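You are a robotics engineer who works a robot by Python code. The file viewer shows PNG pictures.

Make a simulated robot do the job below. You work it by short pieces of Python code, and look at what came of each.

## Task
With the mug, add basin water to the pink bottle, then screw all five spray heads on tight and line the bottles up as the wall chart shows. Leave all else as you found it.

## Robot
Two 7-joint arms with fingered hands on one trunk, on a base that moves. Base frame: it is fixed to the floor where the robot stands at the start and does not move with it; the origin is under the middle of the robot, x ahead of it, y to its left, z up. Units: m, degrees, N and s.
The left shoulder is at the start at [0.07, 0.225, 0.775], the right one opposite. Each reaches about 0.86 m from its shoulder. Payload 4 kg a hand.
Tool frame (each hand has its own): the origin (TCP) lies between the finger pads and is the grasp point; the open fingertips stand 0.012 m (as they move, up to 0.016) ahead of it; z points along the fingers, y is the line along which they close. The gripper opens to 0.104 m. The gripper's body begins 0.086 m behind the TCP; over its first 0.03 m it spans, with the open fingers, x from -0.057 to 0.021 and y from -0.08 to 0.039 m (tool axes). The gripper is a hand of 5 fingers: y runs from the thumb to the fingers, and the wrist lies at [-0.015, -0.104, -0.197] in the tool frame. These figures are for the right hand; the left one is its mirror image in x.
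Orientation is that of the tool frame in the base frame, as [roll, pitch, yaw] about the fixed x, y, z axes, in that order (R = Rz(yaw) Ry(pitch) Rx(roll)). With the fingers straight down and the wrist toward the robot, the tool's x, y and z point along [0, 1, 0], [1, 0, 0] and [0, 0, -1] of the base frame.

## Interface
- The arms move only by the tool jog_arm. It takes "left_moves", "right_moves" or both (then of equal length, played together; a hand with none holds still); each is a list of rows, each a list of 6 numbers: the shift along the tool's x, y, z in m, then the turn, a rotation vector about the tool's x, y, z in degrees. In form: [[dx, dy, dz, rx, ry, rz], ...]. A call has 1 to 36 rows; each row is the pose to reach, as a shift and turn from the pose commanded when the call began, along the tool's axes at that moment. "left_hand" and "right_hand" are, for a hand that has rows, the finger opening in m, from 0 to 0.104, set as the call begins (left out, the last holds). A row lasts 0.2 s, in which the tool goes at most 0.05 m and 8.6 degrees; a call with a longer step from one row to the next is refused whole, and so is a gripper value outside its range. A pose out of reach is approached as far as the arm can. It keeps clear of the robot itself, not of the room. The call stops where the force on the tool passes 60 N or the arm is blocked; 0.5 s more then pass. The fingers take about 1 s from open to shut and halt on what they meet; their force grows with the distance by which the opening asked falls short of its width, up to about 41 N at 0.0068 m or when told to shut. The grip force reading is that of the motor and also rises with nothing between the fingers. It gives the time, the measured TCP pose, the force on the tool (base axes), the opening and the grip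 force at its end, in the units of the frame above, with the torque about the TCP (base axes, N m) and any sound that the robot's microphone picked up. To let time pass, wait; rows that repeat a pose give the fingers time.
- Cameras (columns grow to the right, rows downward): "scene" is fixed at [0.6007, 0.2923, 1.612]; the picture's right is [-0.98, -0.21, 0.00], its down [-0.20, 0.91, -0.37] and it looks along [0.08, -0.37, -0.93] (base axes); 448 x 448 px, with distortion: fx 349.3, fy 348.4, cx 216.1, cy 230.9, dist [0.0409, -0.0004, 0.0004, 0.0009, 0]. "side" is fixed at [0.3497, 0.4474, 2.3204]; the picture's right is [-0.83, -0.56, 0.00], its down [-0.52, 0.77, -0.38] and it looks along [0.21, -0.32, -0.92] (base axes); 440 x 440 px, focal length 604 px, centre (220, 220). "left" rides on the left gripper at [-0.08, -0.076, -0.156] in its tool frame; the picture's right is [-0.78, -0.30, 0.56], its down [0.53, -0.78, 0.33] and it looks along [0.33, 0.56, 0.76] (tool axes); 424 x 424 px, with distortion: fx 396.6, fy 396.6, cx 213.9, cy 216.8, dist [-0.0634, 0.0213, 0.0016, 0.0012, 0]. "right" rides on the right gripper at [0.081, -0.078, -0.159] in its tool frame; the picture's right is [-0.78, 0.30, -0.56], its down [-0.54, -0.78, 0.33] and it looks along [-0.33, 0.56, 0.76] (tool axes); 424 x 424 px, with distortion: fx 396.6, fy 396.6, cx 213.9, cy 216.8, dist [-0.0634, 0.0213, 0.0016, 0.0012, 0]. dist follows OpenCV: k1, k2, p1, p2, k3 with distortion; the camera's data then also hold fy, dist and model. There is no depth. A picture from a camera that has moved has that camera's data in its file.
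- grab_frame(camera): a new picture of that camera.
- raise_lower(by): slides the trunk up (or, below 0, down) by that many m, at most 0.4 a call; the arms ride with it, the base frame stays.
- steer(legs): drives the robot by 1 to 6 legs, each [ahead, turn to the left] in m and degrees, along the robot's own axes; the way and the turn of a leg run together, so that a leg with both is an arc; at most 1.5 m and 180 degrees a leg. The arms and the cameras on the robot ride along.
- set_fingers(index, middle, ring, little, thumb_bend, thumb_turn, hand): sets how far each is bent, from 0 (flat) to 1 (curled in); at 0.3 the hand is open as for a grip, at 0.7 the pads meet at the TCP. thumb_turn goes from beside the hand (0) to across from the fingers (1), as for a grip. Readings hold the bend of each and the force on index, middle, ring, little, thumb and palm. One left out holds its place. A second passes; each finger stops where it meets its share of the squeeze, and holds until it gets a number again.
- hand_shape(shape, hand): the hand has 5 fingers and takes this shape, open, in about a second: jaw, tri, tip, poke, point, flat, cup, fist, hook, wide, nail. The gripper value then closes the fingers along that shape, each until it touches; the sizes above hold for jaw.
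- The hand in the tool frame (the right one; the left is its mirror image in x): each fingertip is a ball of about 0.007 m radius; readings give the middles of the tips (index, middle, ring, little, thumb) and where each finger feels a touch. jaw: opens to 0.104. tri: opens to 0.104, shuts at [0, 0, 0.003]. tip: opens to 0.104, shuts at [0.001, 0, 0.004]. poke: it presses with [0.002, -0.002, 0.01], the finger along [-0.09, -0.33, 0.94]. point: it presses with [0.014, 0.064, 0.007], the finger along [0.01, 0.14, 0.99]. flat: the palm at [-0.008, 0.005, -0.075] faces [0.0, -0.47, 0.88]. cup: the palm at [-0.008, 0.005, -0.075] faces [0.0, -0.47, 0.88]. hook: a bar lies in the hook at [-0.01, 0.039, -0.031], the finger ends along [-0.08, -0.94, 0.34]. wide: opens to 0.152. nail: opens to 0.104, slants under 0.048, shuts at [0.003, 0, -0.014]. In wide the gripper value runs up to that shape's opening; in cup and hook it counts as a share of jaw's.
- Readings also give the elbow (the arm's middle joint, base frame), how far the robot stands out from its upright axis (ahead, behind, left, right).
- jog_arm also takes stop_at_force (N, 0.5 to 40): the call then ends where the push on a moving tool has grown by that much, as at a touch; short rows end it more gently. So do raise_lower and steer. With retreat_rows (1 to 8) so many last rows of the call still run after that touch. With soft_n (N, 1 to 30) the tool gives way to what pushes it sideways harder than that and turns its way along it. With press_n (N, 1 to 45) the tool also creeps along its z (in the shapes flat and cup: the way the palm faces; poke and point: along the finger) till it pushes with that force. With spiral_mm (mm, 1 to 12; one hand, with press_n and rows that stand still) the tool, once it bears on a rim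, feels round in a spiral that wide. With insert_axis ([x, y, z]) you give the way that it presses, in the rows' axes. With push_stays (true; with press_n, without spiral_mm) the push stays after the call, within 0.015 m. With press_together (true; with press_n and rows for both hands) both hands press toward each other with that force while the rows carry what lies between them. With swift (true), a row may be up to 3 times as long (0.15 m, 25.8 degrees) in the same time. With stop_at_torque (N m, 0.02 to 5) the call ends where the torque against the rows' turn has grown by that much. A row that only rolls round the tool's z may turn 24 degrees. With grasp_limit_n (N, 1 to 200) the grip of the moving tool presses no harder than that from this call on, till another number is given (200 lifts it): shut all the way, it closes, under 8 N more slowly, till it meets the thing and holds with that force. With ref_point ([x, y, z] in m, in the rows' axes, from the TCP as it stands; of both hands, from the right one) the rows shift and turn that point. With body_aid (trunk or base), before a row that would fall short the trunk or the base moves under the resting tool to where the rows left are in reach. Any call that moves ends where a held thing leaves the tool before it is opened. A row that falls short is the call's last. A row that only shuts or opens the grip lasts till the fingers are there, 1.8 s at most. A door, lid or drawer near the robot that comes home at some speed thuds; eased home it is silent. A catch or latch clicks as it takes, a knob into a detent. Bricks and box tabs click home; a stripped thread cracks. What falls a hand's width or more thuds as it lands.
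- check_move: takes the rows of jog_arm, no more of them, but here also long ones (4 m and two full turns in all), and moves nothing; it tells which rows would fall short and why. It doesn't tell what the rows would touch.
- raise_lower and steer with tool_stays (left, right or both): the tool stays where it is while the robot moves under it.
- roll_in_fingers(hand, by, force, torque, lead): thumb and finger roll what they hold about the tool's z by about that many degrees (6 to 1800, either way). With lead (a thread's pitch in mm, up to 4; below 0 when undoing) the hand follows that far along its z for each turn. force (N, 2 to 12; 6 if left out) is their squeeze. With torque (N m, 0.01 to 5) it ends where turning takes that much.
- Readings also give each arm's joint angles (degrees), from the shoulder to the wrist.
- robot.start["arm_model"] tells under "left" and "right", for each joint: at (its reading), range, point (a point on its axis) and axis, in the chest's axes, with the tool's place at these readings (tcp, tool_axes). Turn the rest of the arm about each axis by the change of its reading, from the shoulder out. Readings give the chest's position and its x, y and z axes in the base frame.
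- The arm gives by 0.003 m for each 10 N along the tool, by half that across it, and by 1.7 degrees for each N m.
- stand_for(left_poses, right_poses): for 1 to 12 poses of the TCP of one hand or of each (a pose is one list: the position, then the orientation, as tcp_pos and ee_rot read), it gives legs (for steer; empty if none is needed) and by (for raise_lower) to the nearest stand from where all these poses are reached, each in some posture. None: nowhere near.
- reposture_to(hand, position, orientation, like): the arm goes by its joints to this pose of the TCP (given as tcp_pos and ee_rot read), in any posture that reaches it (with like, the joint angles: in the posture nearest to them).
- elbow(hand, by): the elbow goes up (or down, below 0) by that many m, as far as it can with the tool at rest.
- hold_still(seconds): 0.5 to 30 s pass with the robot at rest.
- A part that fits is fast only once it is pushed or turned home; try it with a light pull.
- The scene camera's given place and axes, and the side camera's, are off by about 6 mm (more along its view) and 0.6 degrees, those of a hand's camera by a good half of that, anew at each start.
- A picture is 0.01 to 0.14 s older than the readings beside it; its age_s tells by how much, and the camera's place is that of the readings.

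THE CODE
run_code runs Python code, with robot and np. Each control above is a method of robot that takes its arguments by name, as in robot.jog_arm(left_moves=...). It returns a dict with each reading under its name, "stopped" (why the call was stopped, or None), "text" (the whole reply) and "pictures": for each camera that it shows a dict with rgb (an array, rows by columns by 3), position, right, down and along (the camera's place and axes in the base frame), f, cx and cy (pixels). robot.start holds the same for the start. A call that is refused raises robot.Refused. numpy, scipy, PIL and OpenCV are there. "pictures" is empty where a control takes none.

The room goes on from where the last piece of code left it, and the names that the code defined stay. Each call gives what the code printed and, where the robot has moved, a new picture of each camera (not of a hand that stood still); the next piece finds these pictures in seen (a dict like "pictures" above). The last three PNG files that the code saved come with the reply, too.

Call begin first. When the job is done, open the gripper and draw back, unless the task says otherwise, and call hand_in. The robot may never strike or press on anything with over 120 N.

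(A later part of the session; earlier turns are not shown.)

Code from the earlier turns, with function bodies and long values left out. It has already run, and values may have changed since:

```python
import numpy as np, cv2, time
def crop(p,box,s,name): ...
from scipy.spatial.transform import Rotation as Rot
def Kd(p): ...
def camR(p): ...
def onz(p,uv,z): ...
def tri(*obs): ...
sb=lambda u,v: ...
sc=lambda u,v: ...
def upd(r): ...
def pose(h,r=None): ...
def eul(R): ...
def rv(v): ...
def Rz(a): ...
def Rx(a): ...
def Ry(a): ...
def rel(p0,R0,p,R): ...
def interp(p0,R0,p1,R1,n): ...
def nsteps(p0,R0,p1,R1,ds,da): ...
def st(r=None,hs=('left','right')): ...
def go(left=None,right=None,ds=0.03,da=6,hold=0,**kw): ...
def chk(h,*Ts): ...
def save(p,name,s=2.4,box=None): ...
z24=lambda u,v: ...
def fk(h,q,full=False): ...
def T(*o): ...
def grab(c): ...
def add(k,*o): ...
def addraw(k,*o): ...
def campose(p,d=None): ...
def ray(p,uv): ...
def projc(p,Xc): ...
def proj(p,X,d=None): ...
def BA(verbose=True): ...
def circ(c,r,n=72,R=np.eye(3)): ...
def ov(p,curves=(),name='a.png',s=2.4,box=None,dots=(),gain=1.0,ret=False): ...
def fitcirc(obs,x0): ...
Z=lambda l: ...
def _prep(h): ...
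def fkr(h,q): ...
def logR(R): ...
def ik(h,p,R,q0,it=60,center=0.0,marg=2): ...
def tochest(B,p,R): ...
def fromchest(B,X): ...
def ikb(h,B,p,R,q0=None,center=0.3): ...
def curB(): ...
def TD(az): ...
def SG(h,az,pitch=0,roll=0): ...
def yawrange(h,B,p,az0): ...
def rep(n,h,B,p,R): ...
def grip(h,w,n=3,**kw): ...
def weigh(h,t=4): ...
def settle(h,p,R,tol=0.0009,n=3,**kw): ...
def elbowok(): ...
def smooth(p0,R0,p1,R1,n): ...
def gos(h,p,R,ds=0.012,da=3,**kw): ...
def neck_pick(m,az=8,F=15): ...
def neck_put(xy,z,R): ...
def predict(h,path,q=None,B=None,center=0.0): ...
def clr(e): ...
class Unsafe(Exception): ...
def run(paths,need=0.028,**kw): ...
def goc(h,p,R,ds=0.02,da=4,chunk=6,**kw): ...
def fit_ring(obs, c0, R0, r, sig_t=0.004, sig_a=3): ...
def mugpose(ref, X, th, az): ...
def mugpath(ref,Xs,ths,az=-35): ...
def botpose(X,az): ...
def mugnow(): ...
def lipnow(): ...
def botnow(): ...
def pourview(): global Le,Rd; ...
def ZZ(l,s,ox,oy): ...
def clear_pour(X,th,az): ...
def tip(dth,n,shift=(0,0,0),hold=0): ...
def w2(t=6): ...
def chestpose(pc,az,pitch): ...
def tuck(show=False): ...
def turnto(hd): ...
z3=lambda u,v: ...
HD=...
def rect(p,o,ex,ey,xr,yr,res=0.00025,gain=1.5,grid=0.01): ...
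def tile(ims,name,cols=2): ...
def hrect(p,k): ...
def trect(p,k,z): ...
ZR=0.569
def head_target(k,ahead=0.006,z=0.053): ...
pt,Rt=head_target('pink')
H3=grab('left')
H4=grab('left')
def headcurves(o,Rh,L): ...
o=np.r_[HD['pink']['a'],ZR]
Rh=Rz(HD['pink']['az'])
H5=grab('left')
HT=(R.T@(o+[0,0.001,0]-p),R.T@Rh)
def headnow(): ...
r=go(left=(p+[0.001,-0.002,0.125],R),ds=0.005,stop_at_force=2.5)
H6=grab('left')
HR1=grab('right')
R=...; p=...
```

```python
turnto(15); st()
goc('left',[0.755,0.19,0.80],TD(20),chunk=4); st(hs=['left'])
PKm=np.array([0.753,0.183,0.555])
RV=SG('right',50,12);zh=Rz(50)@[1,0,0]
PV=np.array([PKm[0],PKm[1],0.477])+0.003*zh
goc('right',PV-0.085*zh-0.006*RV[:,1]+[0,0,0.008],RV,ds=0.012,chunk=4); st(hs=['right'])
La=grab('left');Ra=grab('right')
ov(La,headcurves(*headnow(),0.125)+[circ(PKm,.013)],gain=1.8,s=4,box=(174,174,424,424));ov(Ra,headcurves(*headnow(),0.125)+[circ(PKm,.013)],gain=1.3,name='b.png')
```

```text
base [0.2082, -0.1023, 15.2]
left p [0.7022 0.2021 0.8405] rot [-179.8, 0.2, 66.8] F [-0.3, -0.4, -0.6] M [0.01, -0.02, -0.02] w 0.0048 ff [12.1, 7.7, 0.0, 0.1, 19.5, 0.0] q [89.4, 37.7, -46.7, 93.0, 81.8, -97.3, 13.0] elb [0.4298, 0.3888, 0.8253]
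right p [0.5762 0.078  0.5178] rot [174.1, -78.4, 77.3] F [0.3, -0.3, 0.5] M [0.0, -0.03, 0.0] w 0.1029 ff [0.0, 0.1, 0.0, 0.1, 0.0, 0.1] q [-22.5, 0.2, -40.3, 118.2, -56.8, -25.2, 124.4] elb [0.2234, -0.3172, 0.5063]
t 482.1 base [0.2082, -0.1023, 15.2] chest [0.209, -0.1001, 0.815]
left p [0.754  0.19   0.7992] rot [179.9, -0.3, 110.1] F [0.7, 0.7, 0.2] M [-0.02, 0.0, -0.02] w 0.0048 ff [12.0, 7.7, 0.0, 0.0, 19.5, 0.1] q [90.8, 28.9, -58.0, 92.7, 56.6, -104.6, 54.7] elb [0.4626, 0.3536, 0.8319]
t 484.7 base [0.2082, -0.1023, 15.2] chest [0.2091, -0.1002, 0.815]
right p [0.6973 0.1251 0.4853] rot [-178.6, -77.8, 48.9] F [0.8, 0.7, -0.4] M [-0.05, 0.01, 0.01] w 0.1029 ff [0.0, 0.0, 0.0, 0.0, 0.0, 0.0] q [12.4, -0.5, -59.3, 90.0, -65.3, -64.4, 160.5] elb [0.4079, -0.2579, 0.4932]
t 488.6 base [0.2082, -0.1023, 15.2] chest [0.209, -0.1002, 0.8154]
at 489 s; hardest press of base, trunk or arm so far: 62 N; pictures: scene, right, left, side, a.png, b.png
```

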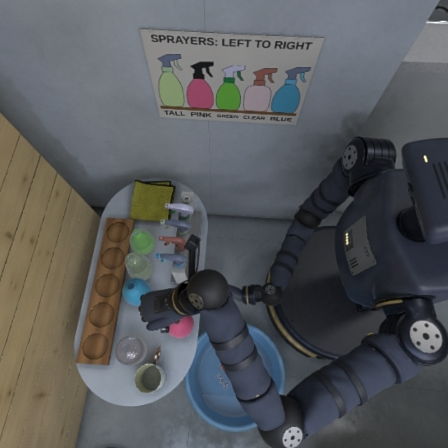

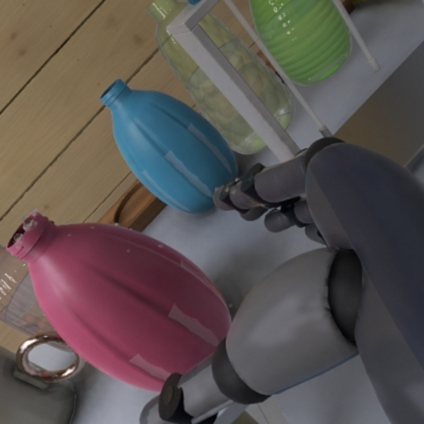

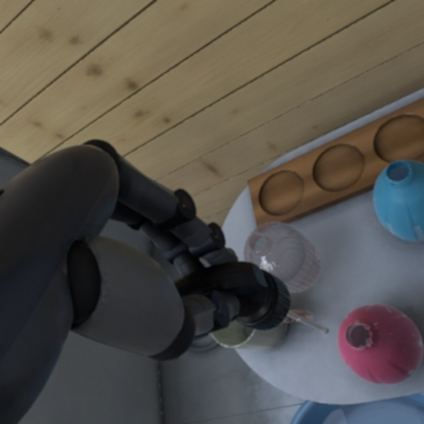

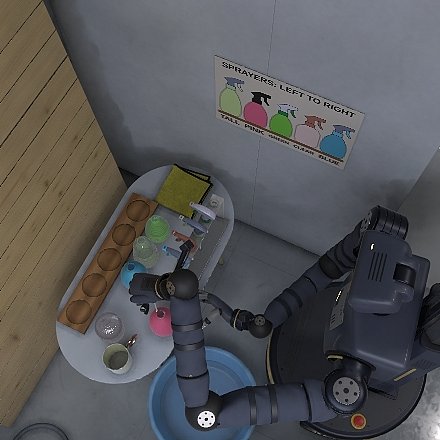

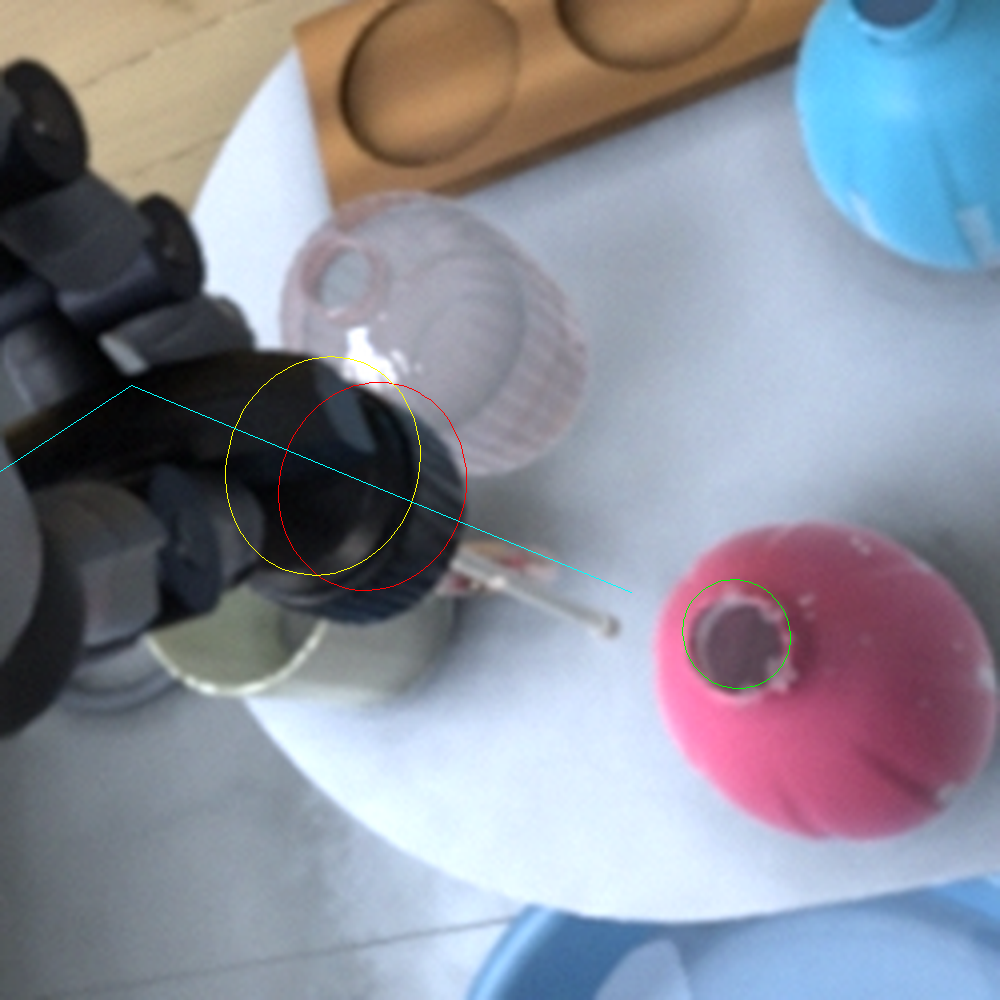

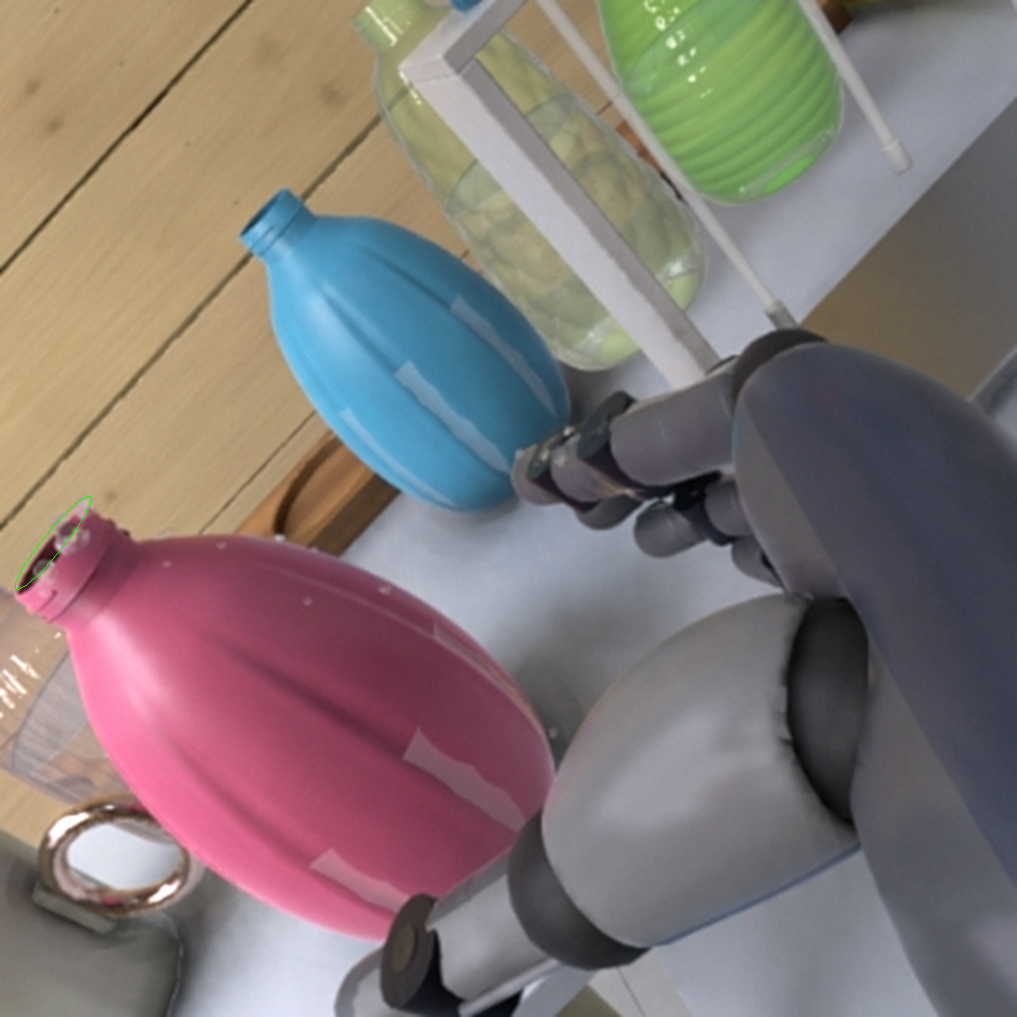

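```python
PKm,e=tri((La,ZZ([(740,643)],4,174,174)[0]),(Ra,z24(57,546)));print(PKm,e)
r=upd(robot.hand_shape(shape='jaw',hand='right'));print(r['right_fingertips'])
def vise(m,z=0.477,F=25,az=50):
    RV=SG('right',az,12);zh=Rz(az)@[1,0,0];PV=np.array([m[0],m[1],z])+0.003*zh
    r=go(right=(PV-0.04*zh,RV),ds=0.008,stop_at_force=3)
    if r['stopped']: raise RuntimeError('touch')
    r=go(right=(PV,RV),ds=0.006,stop_at_force=2)
    if r['stopped']: raise RuntimeError('touch')
    r=grip('right',0.0,n=5,grasp_limit_n=F); st(hs=['right'])
vise(PKm)
HT=(HT[0]+[0,-0.0035,0],HT[1])
def headpose(X,az):
    # tool pose that puts the collar's lower centre at X, upright, the hand at azimuth az
    R=TD(az);n=R@HT[1][:,2];axx=np.cross(n,[0,0,1]);s=np.linalg.norm(axx)
    if s>1e-6: R=Rot.from_rotvec(axx/s*np.arcsin(s)).as_matrix()@R
    return np.array(X,float)-R@HT[0],R
pth=[headpose(PKm+[0,0,0.15],a) for a in range(25,126,5)]
for x in predict('left',pth)[::4]: print(x[0],x[1],round(clr(x[1]),3),np.degrees(x[2]).round())
pth2=[headpose(PKm+[0,0,z],105) for z in np.linspace(0.15,-0.01,10)]+[headpose(PKm+[0,0,-0.01],a) for a in range(100,-121,-5)]
for x in predict('left',pth[:17]+pth2)[26::5]: print(x[0],x[1],round(clr(x[1]),3),np.degrees(x[2]).round())
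chk('left',*pth[:17:4],pth2[9],*pth2[10::4])
```

```text
[0.7509 0.1823 0.5542] [0.0002, 0.0002]
[[0.0062, 0.0539, 0.0038], [-0.0108, 0.0594, 0.0041], [-0.0284, 0.0605, 0.0], [-0.0418, 0.056, -0.0176], [-0.0005, -0.0602, 0.0021]]
right w 0.0833 f 25.7 [10.1, 9.0, 5.1, 0.0, 24.9, 0.0] F [-0.6, 1.0, 0.3] M [-0.03, -0.02, -0.03] tips [[0.0059, 0.0487, 0.0064], [-0.0108, 0.0499, 0.0046], [-0.0276, 0.0493, 0.0004], [-0.0428, 0.0485, -0.0157], [0.0011, -0.0455, 0.0028]]
right p [0.7525 0.184  0.476 ] rot [179.9, -77.9, 50.0] F [-0.6, 1.0, 0.3] M [-0.03, -0.02, -0.03] w 0.0833 ff [10.1, 9.0, 5.1, 0.0, 24.9, 0.0] q [31.2, -5.8, -70.1, 69.4, -53.6, -68.4, 172.5] elb [0.4913, -0.2031, 0.538]
t 495.4 base [0.2082, -0.1023, 15.2] chest [0.2097, -0.0983, 0.8148]
True [0.4637 0.3583 0.806 ] 0.176 [  86.   30.  -60.   97.   53. -104.   62.]
True [0.4817 0.3368 0.8171] 0.204 [  89.   25.  -64.   94.   49. -115.   80.]
True [0.4835 0.3219 0.884 ] 0.216 [ 102.   23.  -83.   87.   64. -115.  104.]
True [0.4886 0.2883 0.9305] 0.251 [ 112.   17.  -98.   77.   80. -115.  122.]
True [0.495  0.2468 0.9587] 0.293 [ 117.    9. -111.   66.   96. -115.  136.]
True [0.5022 0.1993 0.9723] 0.338 [ 121.    0. -128.   53.  116. -115.  145.]
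True [0.5185 0.2576 0.8827] 0.263 [ 103.   10. -117.   72.   91. -103.  146.]
True [0.5006 0.2868 0.8996] 0.255 [ 107.   15. -118.   85.   81.  -93.  132.]
True [0.477 0.32  0.909] 0.216 [ 109.   22. -120.   96.   71.  -80.  116.]
True [0.4496 0.3537 0.909 ] 0.173 [ 111.   30. -121.  102.   64.  -65.   96.]
True [0.4252 0.3794 0.9031] 0.137 [ 111.   36. -122.  102.   66.  -48.   69.]
True [0.4139 0.392  0.8926] 0.119 [ 109.   39. -121.   96.   87.  -35.   26.]
True [0.4185 0.3972 0.8538] 0.117 [ 100.   40. -109.   86.  113.  -43.  -24.]
True [0.4424 0.3798 0.8262] 0.146 [ 93.  35. -99.  73. 126. -61. -58.]
True [0.4768 0.3431 0.8151] 0.196 [ 90.  27. -96.  57. 130. -81. -84.]
True [0.5108 0.2911 0.8122] 0.217 [  90.   16.  -96.   41.  129.  -99. -109.]
every row is in reach
left fingertips at the last pose, as now bent (base frame): [[0.74, 0.174, 0.592], [0.755, 0.163, 0.593], [0.777, 0.167, 0.663], [0.789, 0.163, 0.668], [0.759, 0.187, 0.594]]
at 496 s; hardest press of base, trunk or arm so far: 62 N; pictures: scene, right, side
```

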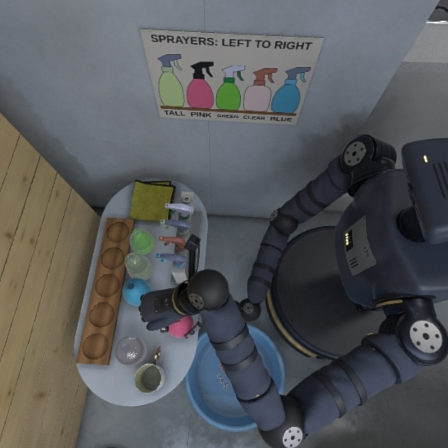

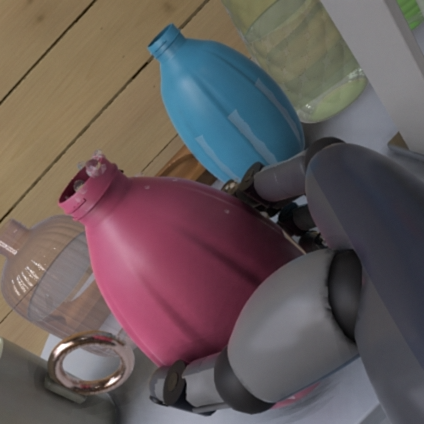

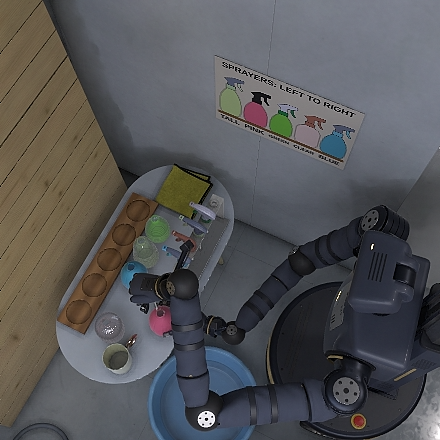

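```python
LT=0.125
goc('left',*headpose(PKm+[0,0,LT+0.015],25),ds=0.008,chunk=6)
def insview(m,L,name='a.png'):
    global La,Ra
    La=grab('left');Ra=grab('right');cs=headcurves(*headnow(),L)+[circ(m,.013)]
    tile([ov(La,cs,gain=1.8,s=5,box=(220,240,380,400),ret=True),ov(Ra,cs,gain=1.4,s=4,box=(0,50,200,250),ret=True)],name)
zl=lambda u,v:ZZ([(u,v)],5,220,240)[0]
zr=lambda u,v:ZZ([(u-800,v)],4,0,50)[0]
insview(PKm,LT)
```

```text
at 498 s; hardest press of base, trunk or arm so far: 62 N; pictures: scene, left, side, a.png
```

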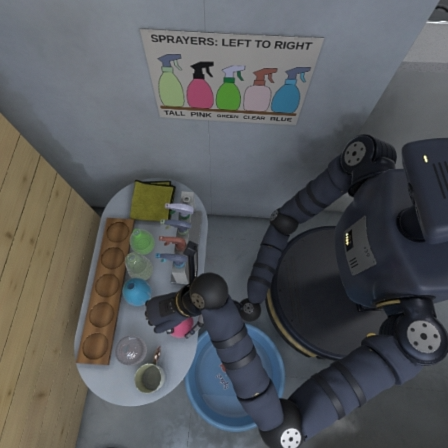

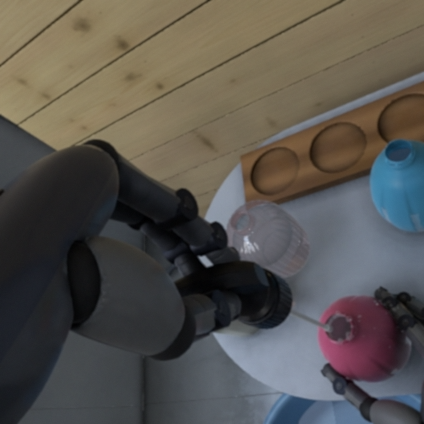

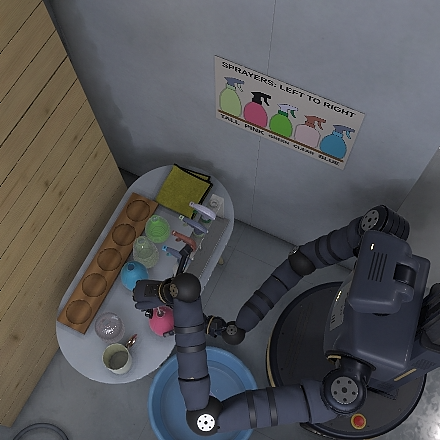

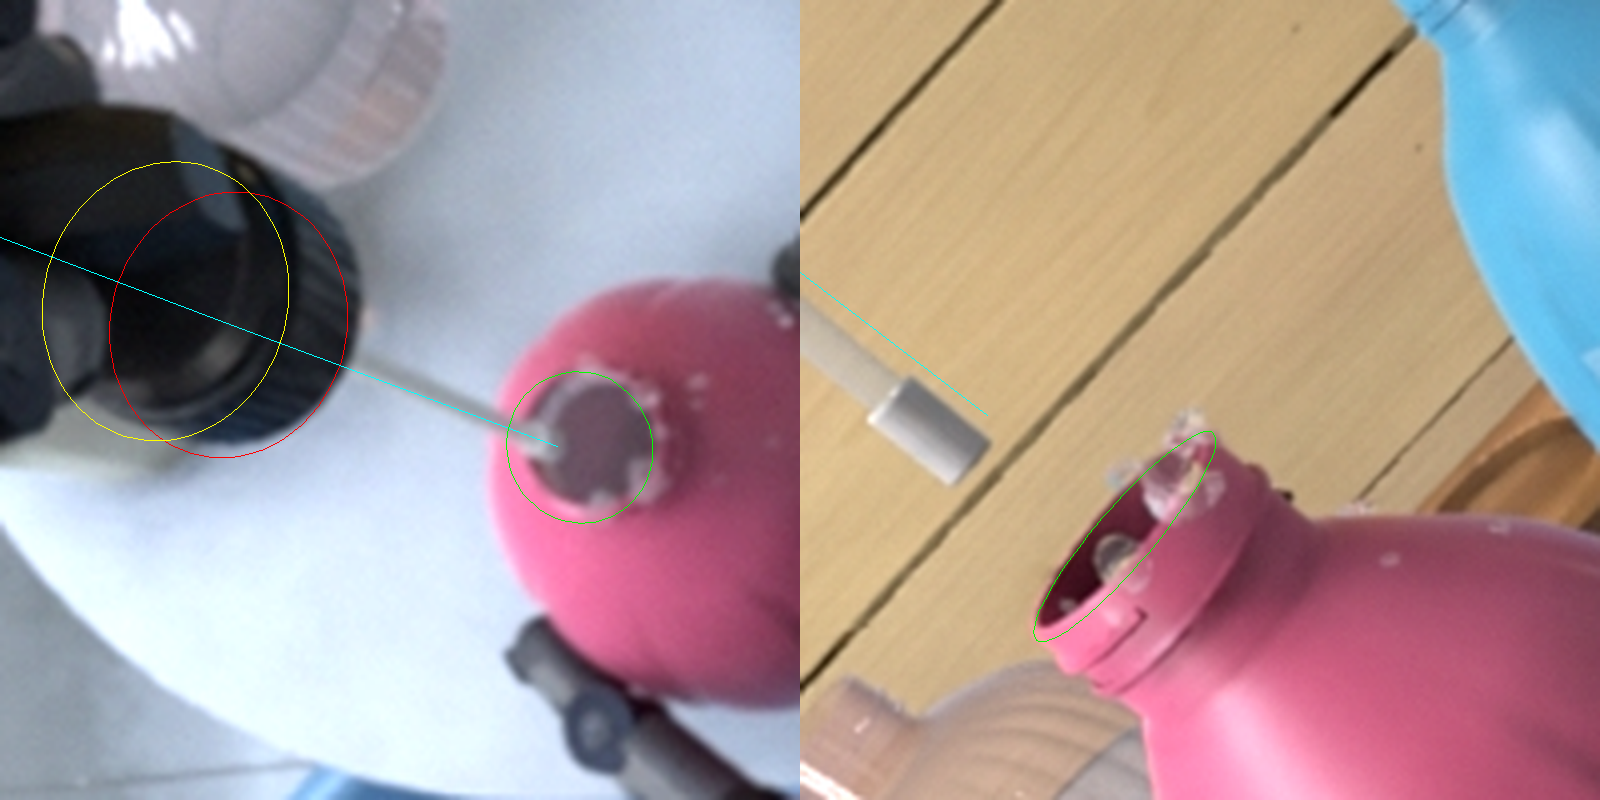

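```python
tipX,e1=tri((La,zl(548,443)),(Ra,zr(968,464)));mX,e2=tri((La,zl(590,440)),(Ra,zr(1125,535)));print(tipX,e1,mX,e2,tipX-mX)
def on_ray_dist(p,uv,X,L):
    o,v=ray(p,uv);b=(X-o)@v;d2=np.sum((X-o)**2)-b*b;return o+v*(b-np.sqrt(L*L-d2))
col=on_ray_dist(La,zl(241,310),tipX,LT);axis=(col-tipX)/LT;print(col,axis,headnow()[0])
def set_head(col,axis):
    global HT
    p,R=pose('left');x=headnow()[1][:,0];x=x-axis*(x@axis);x/=np.linalg.norm(x)
    HT=(R.T@(col-p),R.T@np.array([x,np.cross(axis,x),axis]).T)
set_head(col,axis);print(HT)
r=go(left=headpose(mX+[0,0,LT+0.008],25),ds=0.003,da=1)
r=go(left=headpose(mX+[0,0,0.06],25),ds=0.004,stop_at_force=1.5);st(hs=['left'])
if not r['stopped']:
    pth=[headpose(mX+[0,0,0.06-0.045*t],25+75*t) for t in np.linspace(0,1,20)[1:]]
    r=run({'left':pth},stop_at_force=2.0);st(hs=['left'])
insview(mX,LT)
```

```text
[0.7494 0.1845 0.5689] [0.0014, 0.0014] [0.7518 0.1815 0.5537] [0.0011, 0.0011] [-0.0024  0.003   0.0152]
[0.7508 0.1806 0.6938] [ 0.0112 -0.0311  0.9995] [0.749  0.1817 0.6959]
(array([-0.0066, -0.0032,  0.0537]), array([[ 0.9991, -0.0021, -0.0417],
       [-0.0023, -1.    , -0.0046],
       [-0.0416,  0.0047, -0.9991]]))
left p [0.7526 0.1925 0.6671] rot [-180.0, 2.1, 115.2] F [0.1, 0.0, 0.0] M [0.04, -0.03, -0.02] w 0.0033 ff [14.3, 6.1, 0.0, 0.0, 20.4, 0.0] q [76.4, 34.1, -63.3, 101.7, 47.4, -95.3, 66.1] elb [0.4389, 0.3716, 0.7572]
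t 503.4 base [0.2082, -0.1023, 15.2] chest [0.2097, -0.0983, 0.815]
left p [0.7421 0.1825 0.6231] rot [-179.5, 2.8, -170.2] F [0.9, 0.2, -0.1] M [-0.01, -0.02, -0.02] w 0.0042 ff [13.7, 7.6, 0.0, 0.1, 21.1, 0.1] q [93.8, 15.9, -95.0, 78.2, 71.0, -115.5, 142.8] elb [0.5058, 0.2891, 0.831]
t 507.7 base [0.2082, -0.1023, 15.2] chest [0.2098, -0.0984, 0.8153]
at 508 s; hardest press of base, trunk or arm so far: 62 N; pictures: scene, right, left, side, a.png
```

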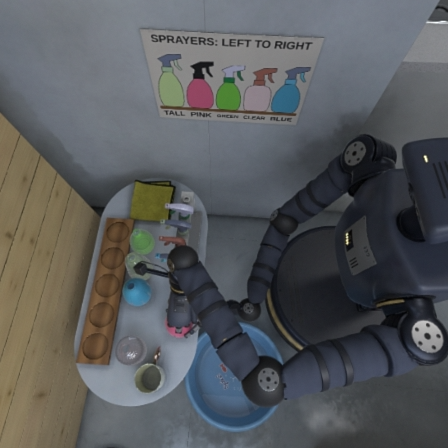

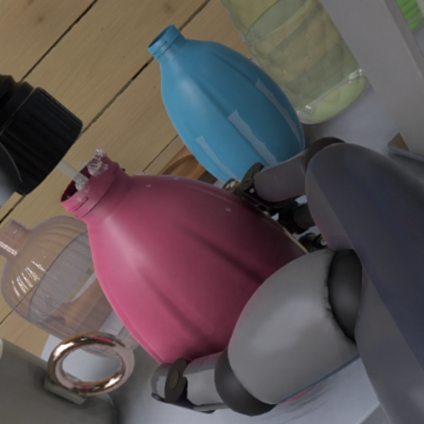

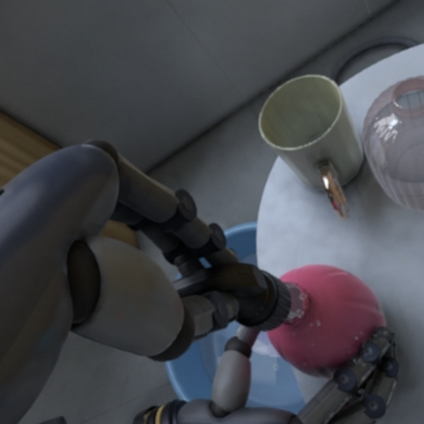

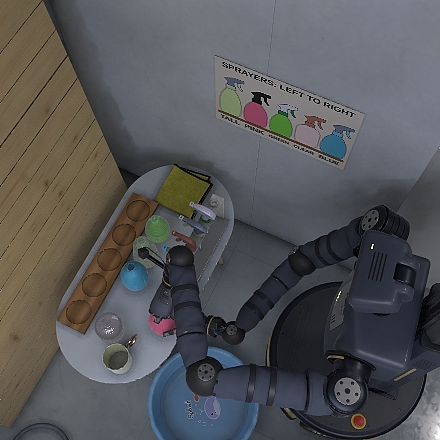

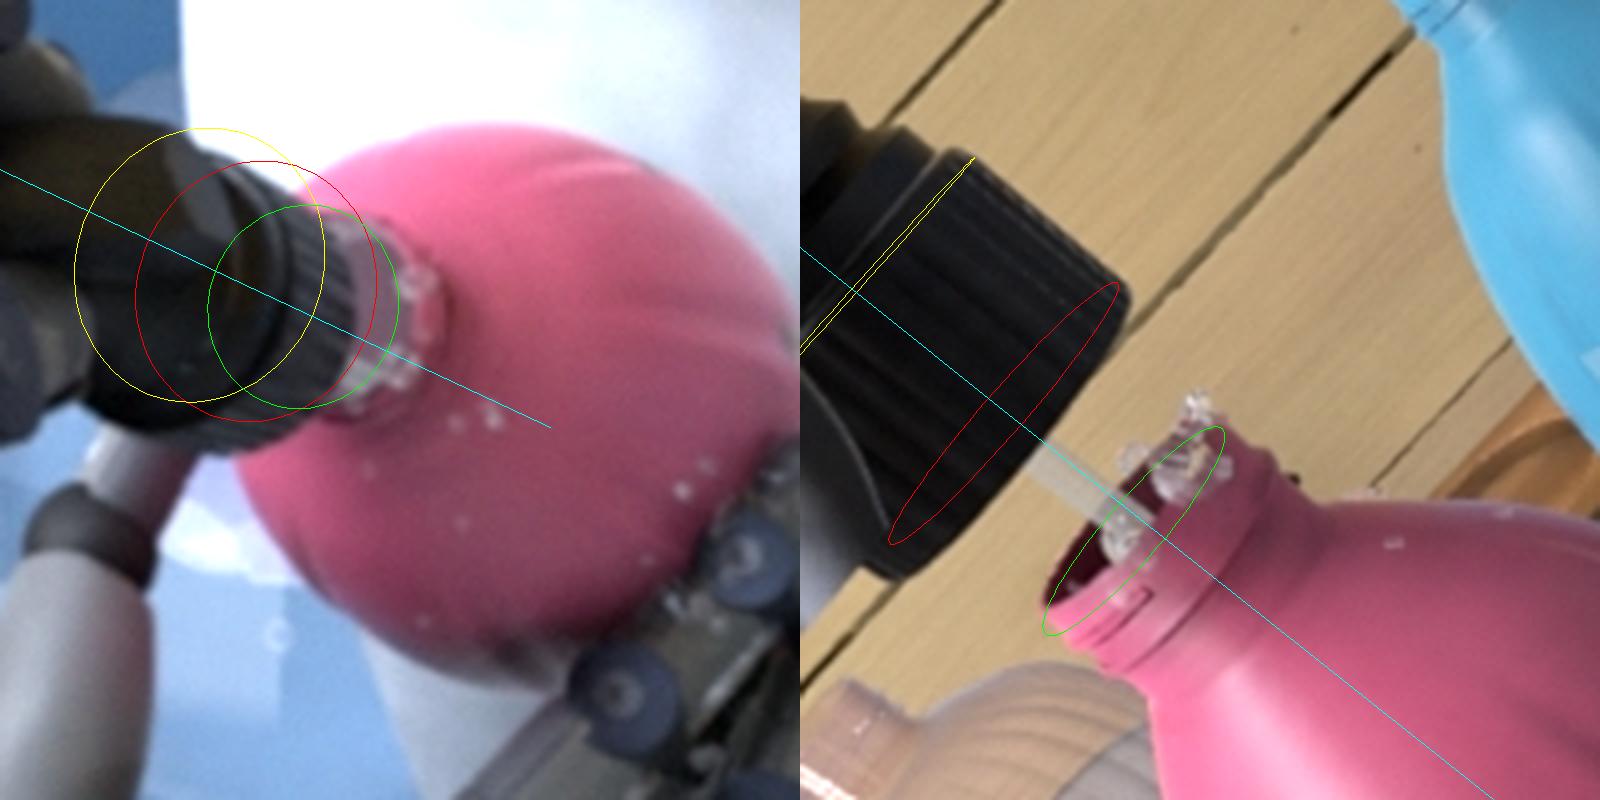

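```python
colX,e1=tri((La,zl(231,322)),(Ra,zr(1013,440)));mX2,e2=tri((La,zl(318,305)),(Ra,zr(1128,515)));print(colX,e1,mX2,e2,colX-mX2,'model',headnow()[0])
cs=[circ(colX,.0165),circ(colX+[0,0,.017],.0165),circ(mX2,.013),circ(mX2-[0,0,.007],.0142)]
tile([ov(La,cs,gain=2.2,s=8,box=(230,255,330,355),ret=True),ov(Ra,cs,gain=1.8,s=5,box=(0,70,160,230),ret=True)],'a.png')
tile([ov(La,[],gain=2.2,s=8,box=(230,255,330,355),ret=True),ov(Ra,[],gain=1.8,s=5,box=(0,70,160,230),ret=True)],'b.png')
print(La['position'],Ra['position'])
```

```text
[0.7468 0.1792 0.5676] [0.0011, 0.0011] [0.7541 0.1811 0.5543] [0.0004, 0.0004] [-0.0072 -0.0019  0.0133] model [0.7518 0.1805 0.5698]
[0.8274 0.1207 0.7833] [0.6035 0.1291 0.5902]
at 508 s; hardest press of base, trunk or arm so far: 62 N; pictures: a.png, b.png
```

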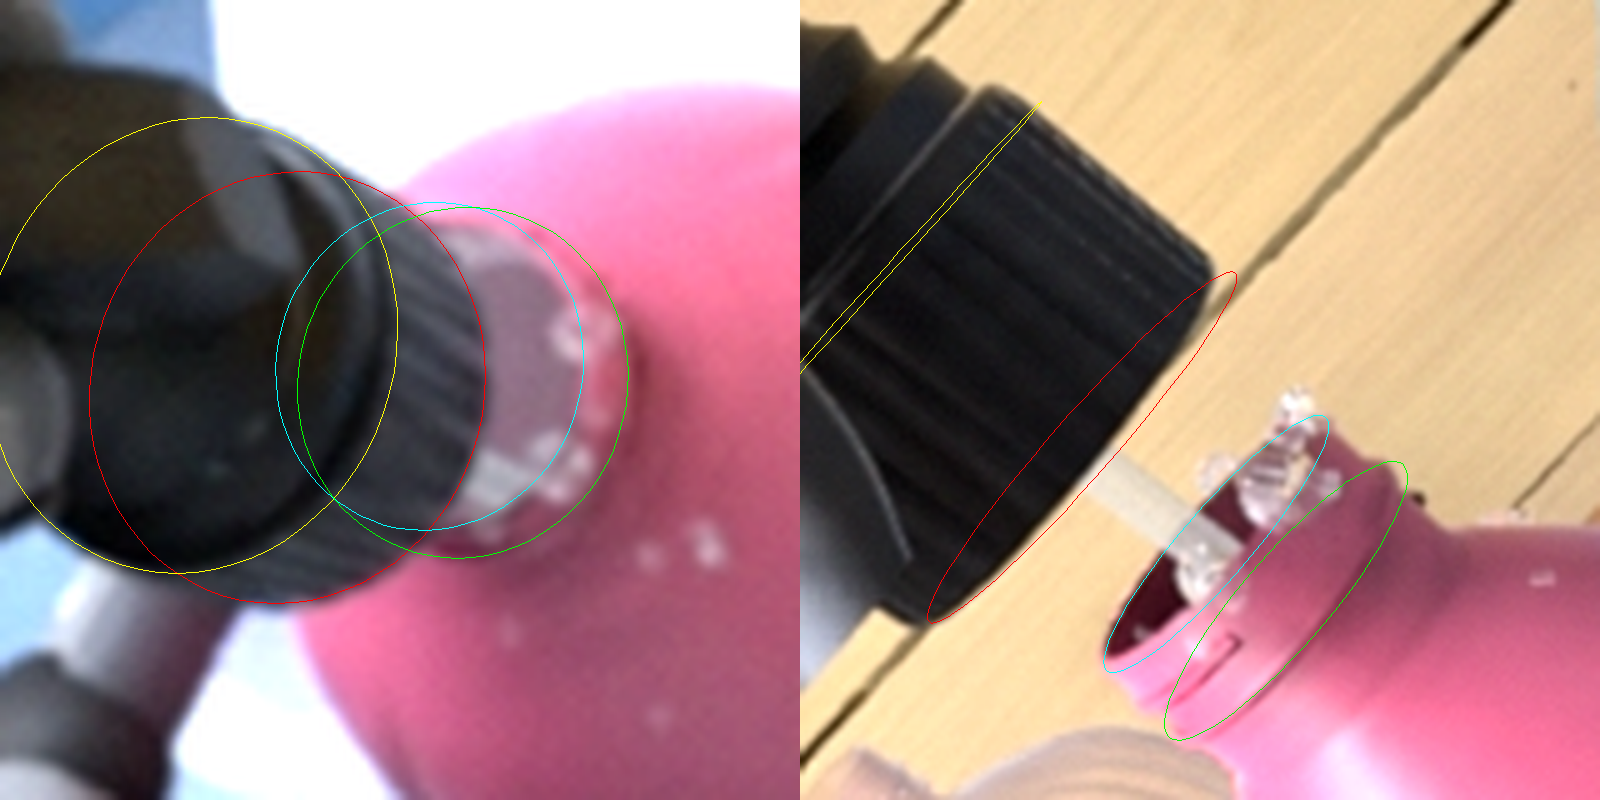

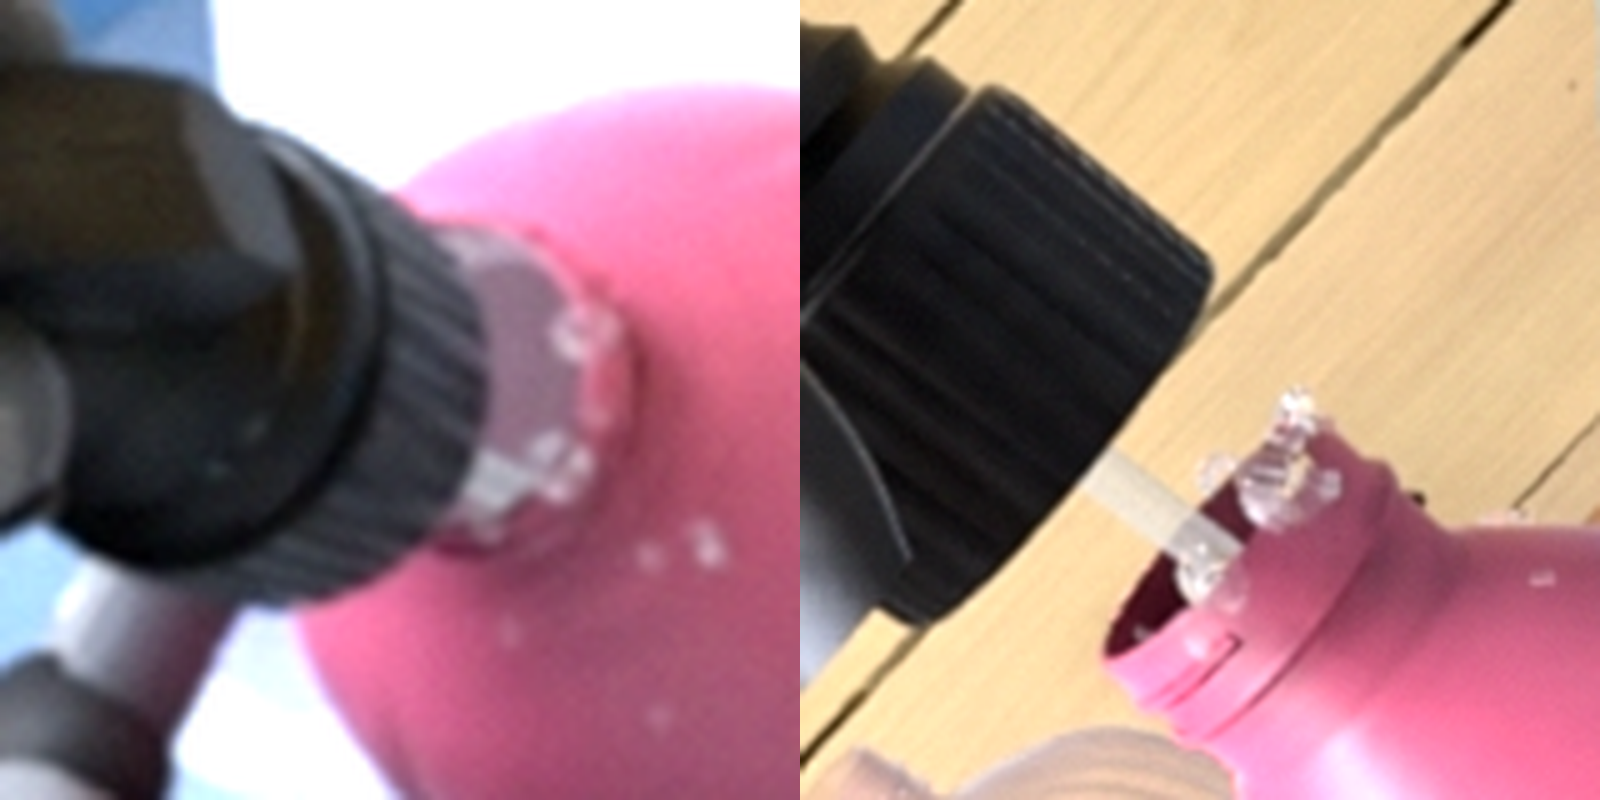

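```python
def mv(h,d=(0,0,0),rot=(0,0,0),about=None,n=None,hold=1,ds=0.003,da=1.5,**kw):
    p,R=pose(h);d=np.array(d,float);rot=np.array(rot,float);c=p if about is None else np.array(about,float)
    n=n or max(2,int(np.ceil(max(np.linalg.norm(d)/ds,np.linalg.norm(rot)/da))))
    pth=[(c+rv(rot*k)@(p-c)+d*k,rv(rot*k)@R) for k in np.arange(1,n+1)/n]
    return run({h:pth+[pth[-1]]*hold},**kw)
set_head(colX,headnow()[1][:,2])
r=mv('left',[0.0068,0.0015,0]);r=mv('left',[0,0,-0.007],ds=0.0015,stop_at_force=2)
def closeview(m,rc=.0162,name='a.png',both=True):
    global La,Ra
    La=grab('left');Ra=grab('right');c,Rh=headnow()
    cs=[circ(c,rc,R=Rh),circ(c+Rh@[0,0,.017],rc,R=Rh),circ(m,.013),circ(m-[0,0,.007],.0142)]
    ims=[ov(La,cs,gain=2.0,s=7,box=(220,245,330,355),ret=True),ov(Ra,cs,gain=1.6,s=4.4,box=(0,65,175,240),ret=True)]
    if both: ims+=[ov(La,[],gain=2.0,s=7,box=(220,245,330,355),ret=True),ov(Ra,[],gain=1.6,s=4.4,box=(0,65,175,240),ret=True)]
    tile(ims,name)
cl=lambda u,v:ZZ([(u,v%770)],7,220,245)[0]
cr=lambda u,v:ZZ([(u-770,v%770)],4.4,0,65)[0]
closeview(mX2);print(headnow()[0]-mX2)
```

```text
[-0.0003 -0.001   0.0055]
at 510 s; hardest press of base, trunk or arm so far: 62 N; pictures: scene, left, side, a.png
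```

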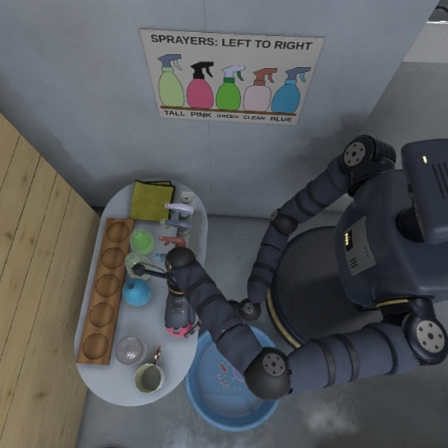

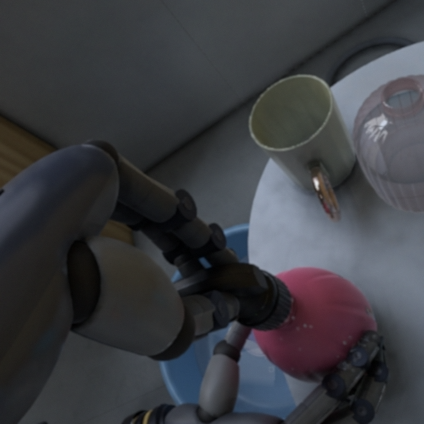

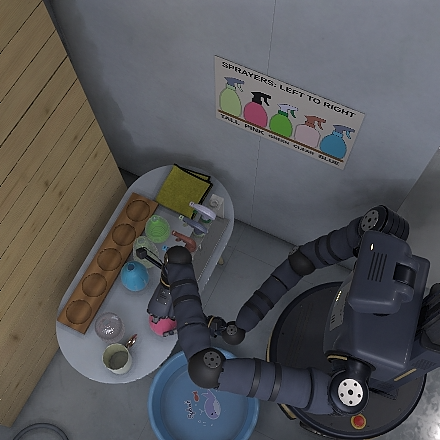

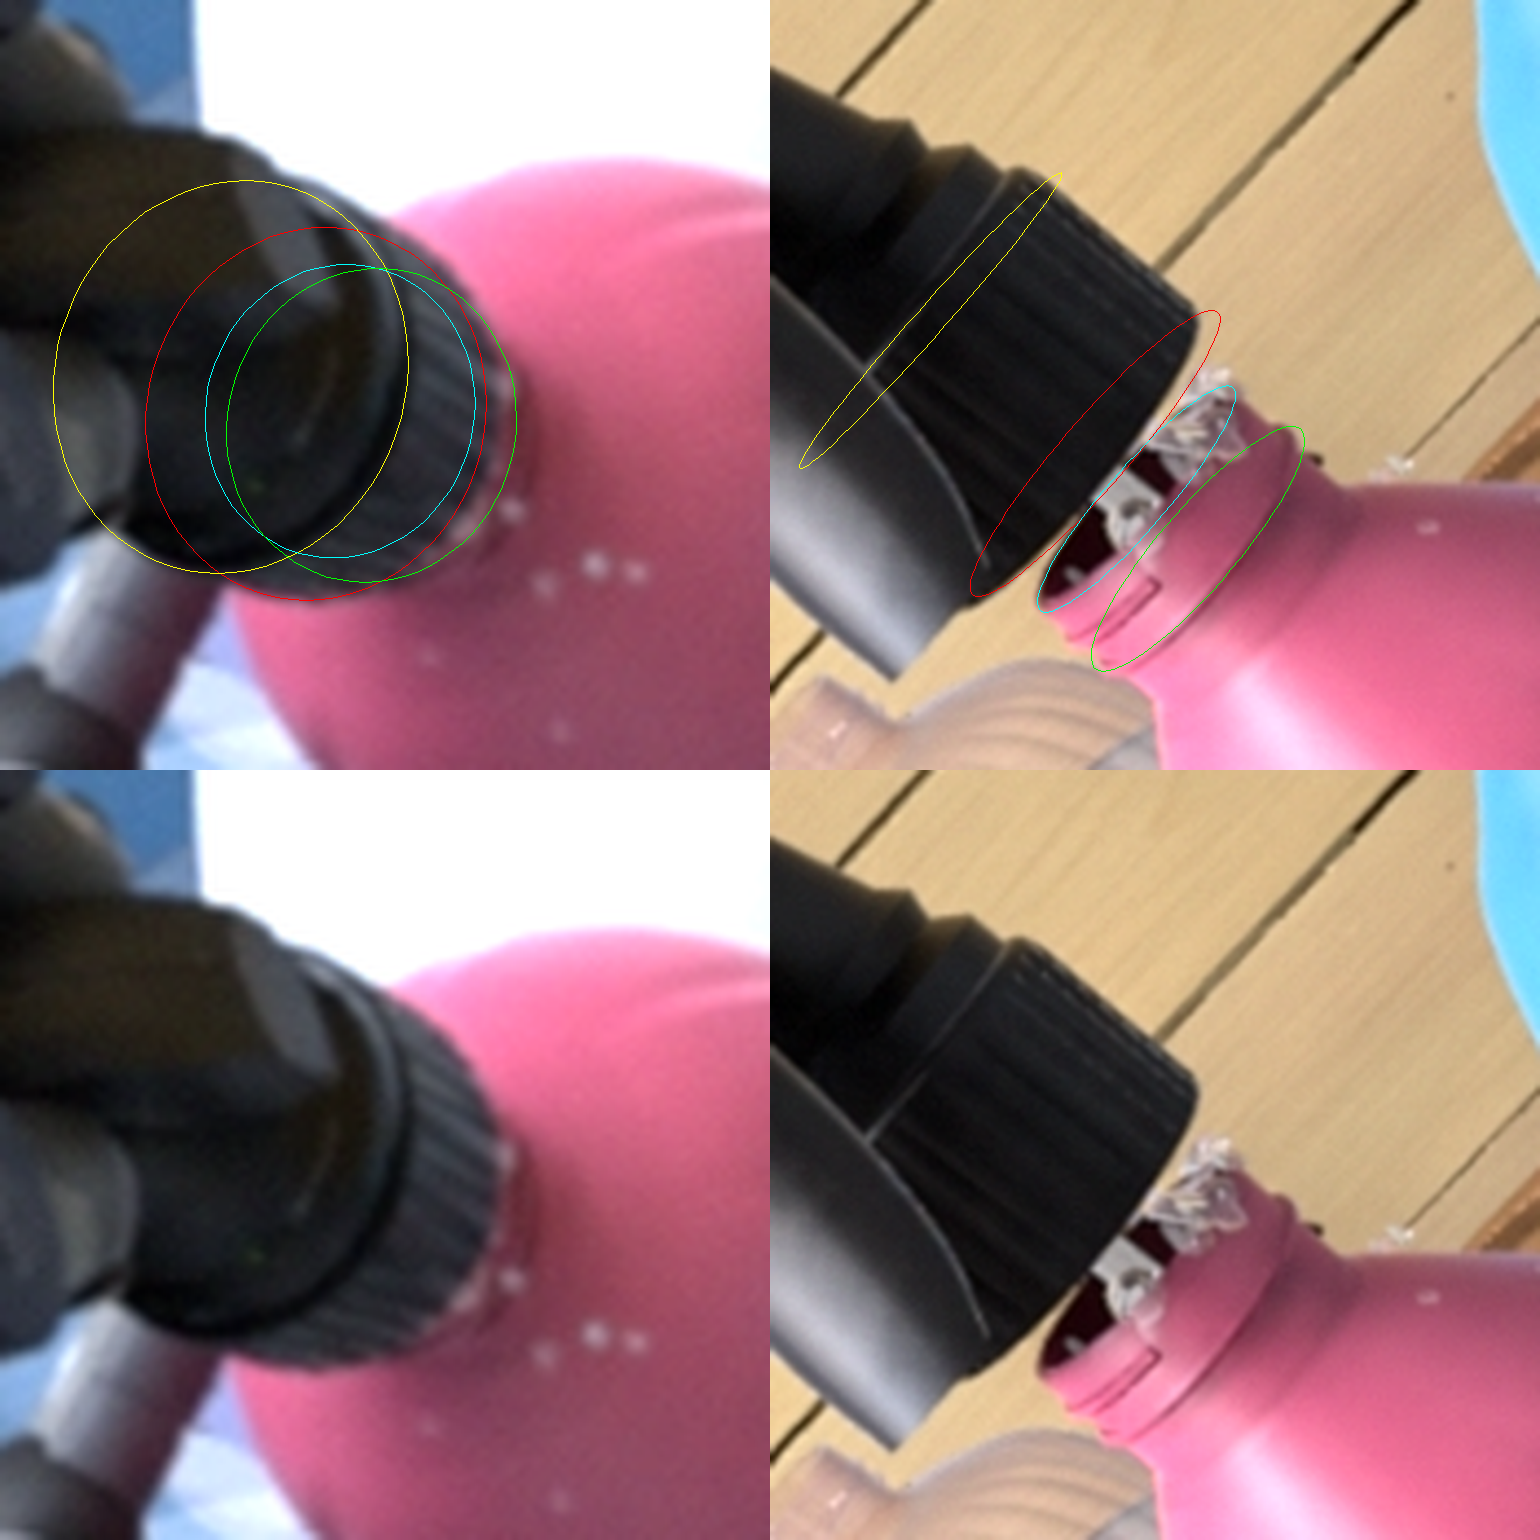

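```python
z0=pose('left')[0][2]
r=mv('left',[0,0,-0.018],ds=0.001,stop_at_force=3);st();print('sank',z0-pose('left')[0][2])
weigh('left',1.5)
closeview(mX2,both=False);print(headnow()[0]-mX2);print(r['text'][-400:])
```

```text
STOPPED: stopped in row 17 (left hand): the force on the tool changed by as much as was asked; the commanded pose now lies on the row's line, as far along as the tool got
left p [0.7503 0.1833 0.5979] rot [-179.5, 2.5, -170.3] F [0.7, -0.1, -1.1] M [0.04, 0.0, -0.05] w 0.0042 ff [13.2, 6.9, 0.0, 0.0, 19.7, 0.1] q [101.1, 12.9, -110.7, 75.9, 82.2, -103.9, 144.6] elb [0.5119, 0.2716, 0.8681]
right p [0.7524 0.1849 0.4759] rot [178.0, -77.8, 52.2] F [-1.0, -0.6, 0.4] M [-0.12, -0.1, 0.01] w 0.0808 ff [12.2, 8.9, 3.6, 0.1, 25.1, 0.0] q [31.3, -5.8, -70.2, 69.5, -53.7, -68.6, 172.1] elb [0.4913, -0.2027, 0.5421]
t 514.3 base [0.2082, -0.1023, 15.2] chest [0.2089, -0.0995, 0.8141]
sank 0.01739999999999997
left mean F [1.36, -0.33, -2.21] M [0.06, 0.01, 0.04] ff [13.0, 6.6, 0.1, 0.0, 19.8, 0.0]
[ 0.0004 -0.0012 -0.0118]
2]
stands out: [0.644, 0.27, 0.357, 0.308]
chest position: [0.2089, -0.0995, 0.8141]
chest axes: [[0.965, 0.2622, -0.0003], [-0.2622, 0.965, -0.0001], [0.0003, 0.0002, 1.0]]
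hardest press of base, trunk or arm so far: 62 N
stops so far: 2
stopped in row 17 (left hand): the force on the tool changed by as much as was asked; the commanded pose now lies on the row's line, as far along as the tool got
at 516 s; hardest press of base, trunk or arm so far: 62 N; pictures: scene, left, side, a.png
```

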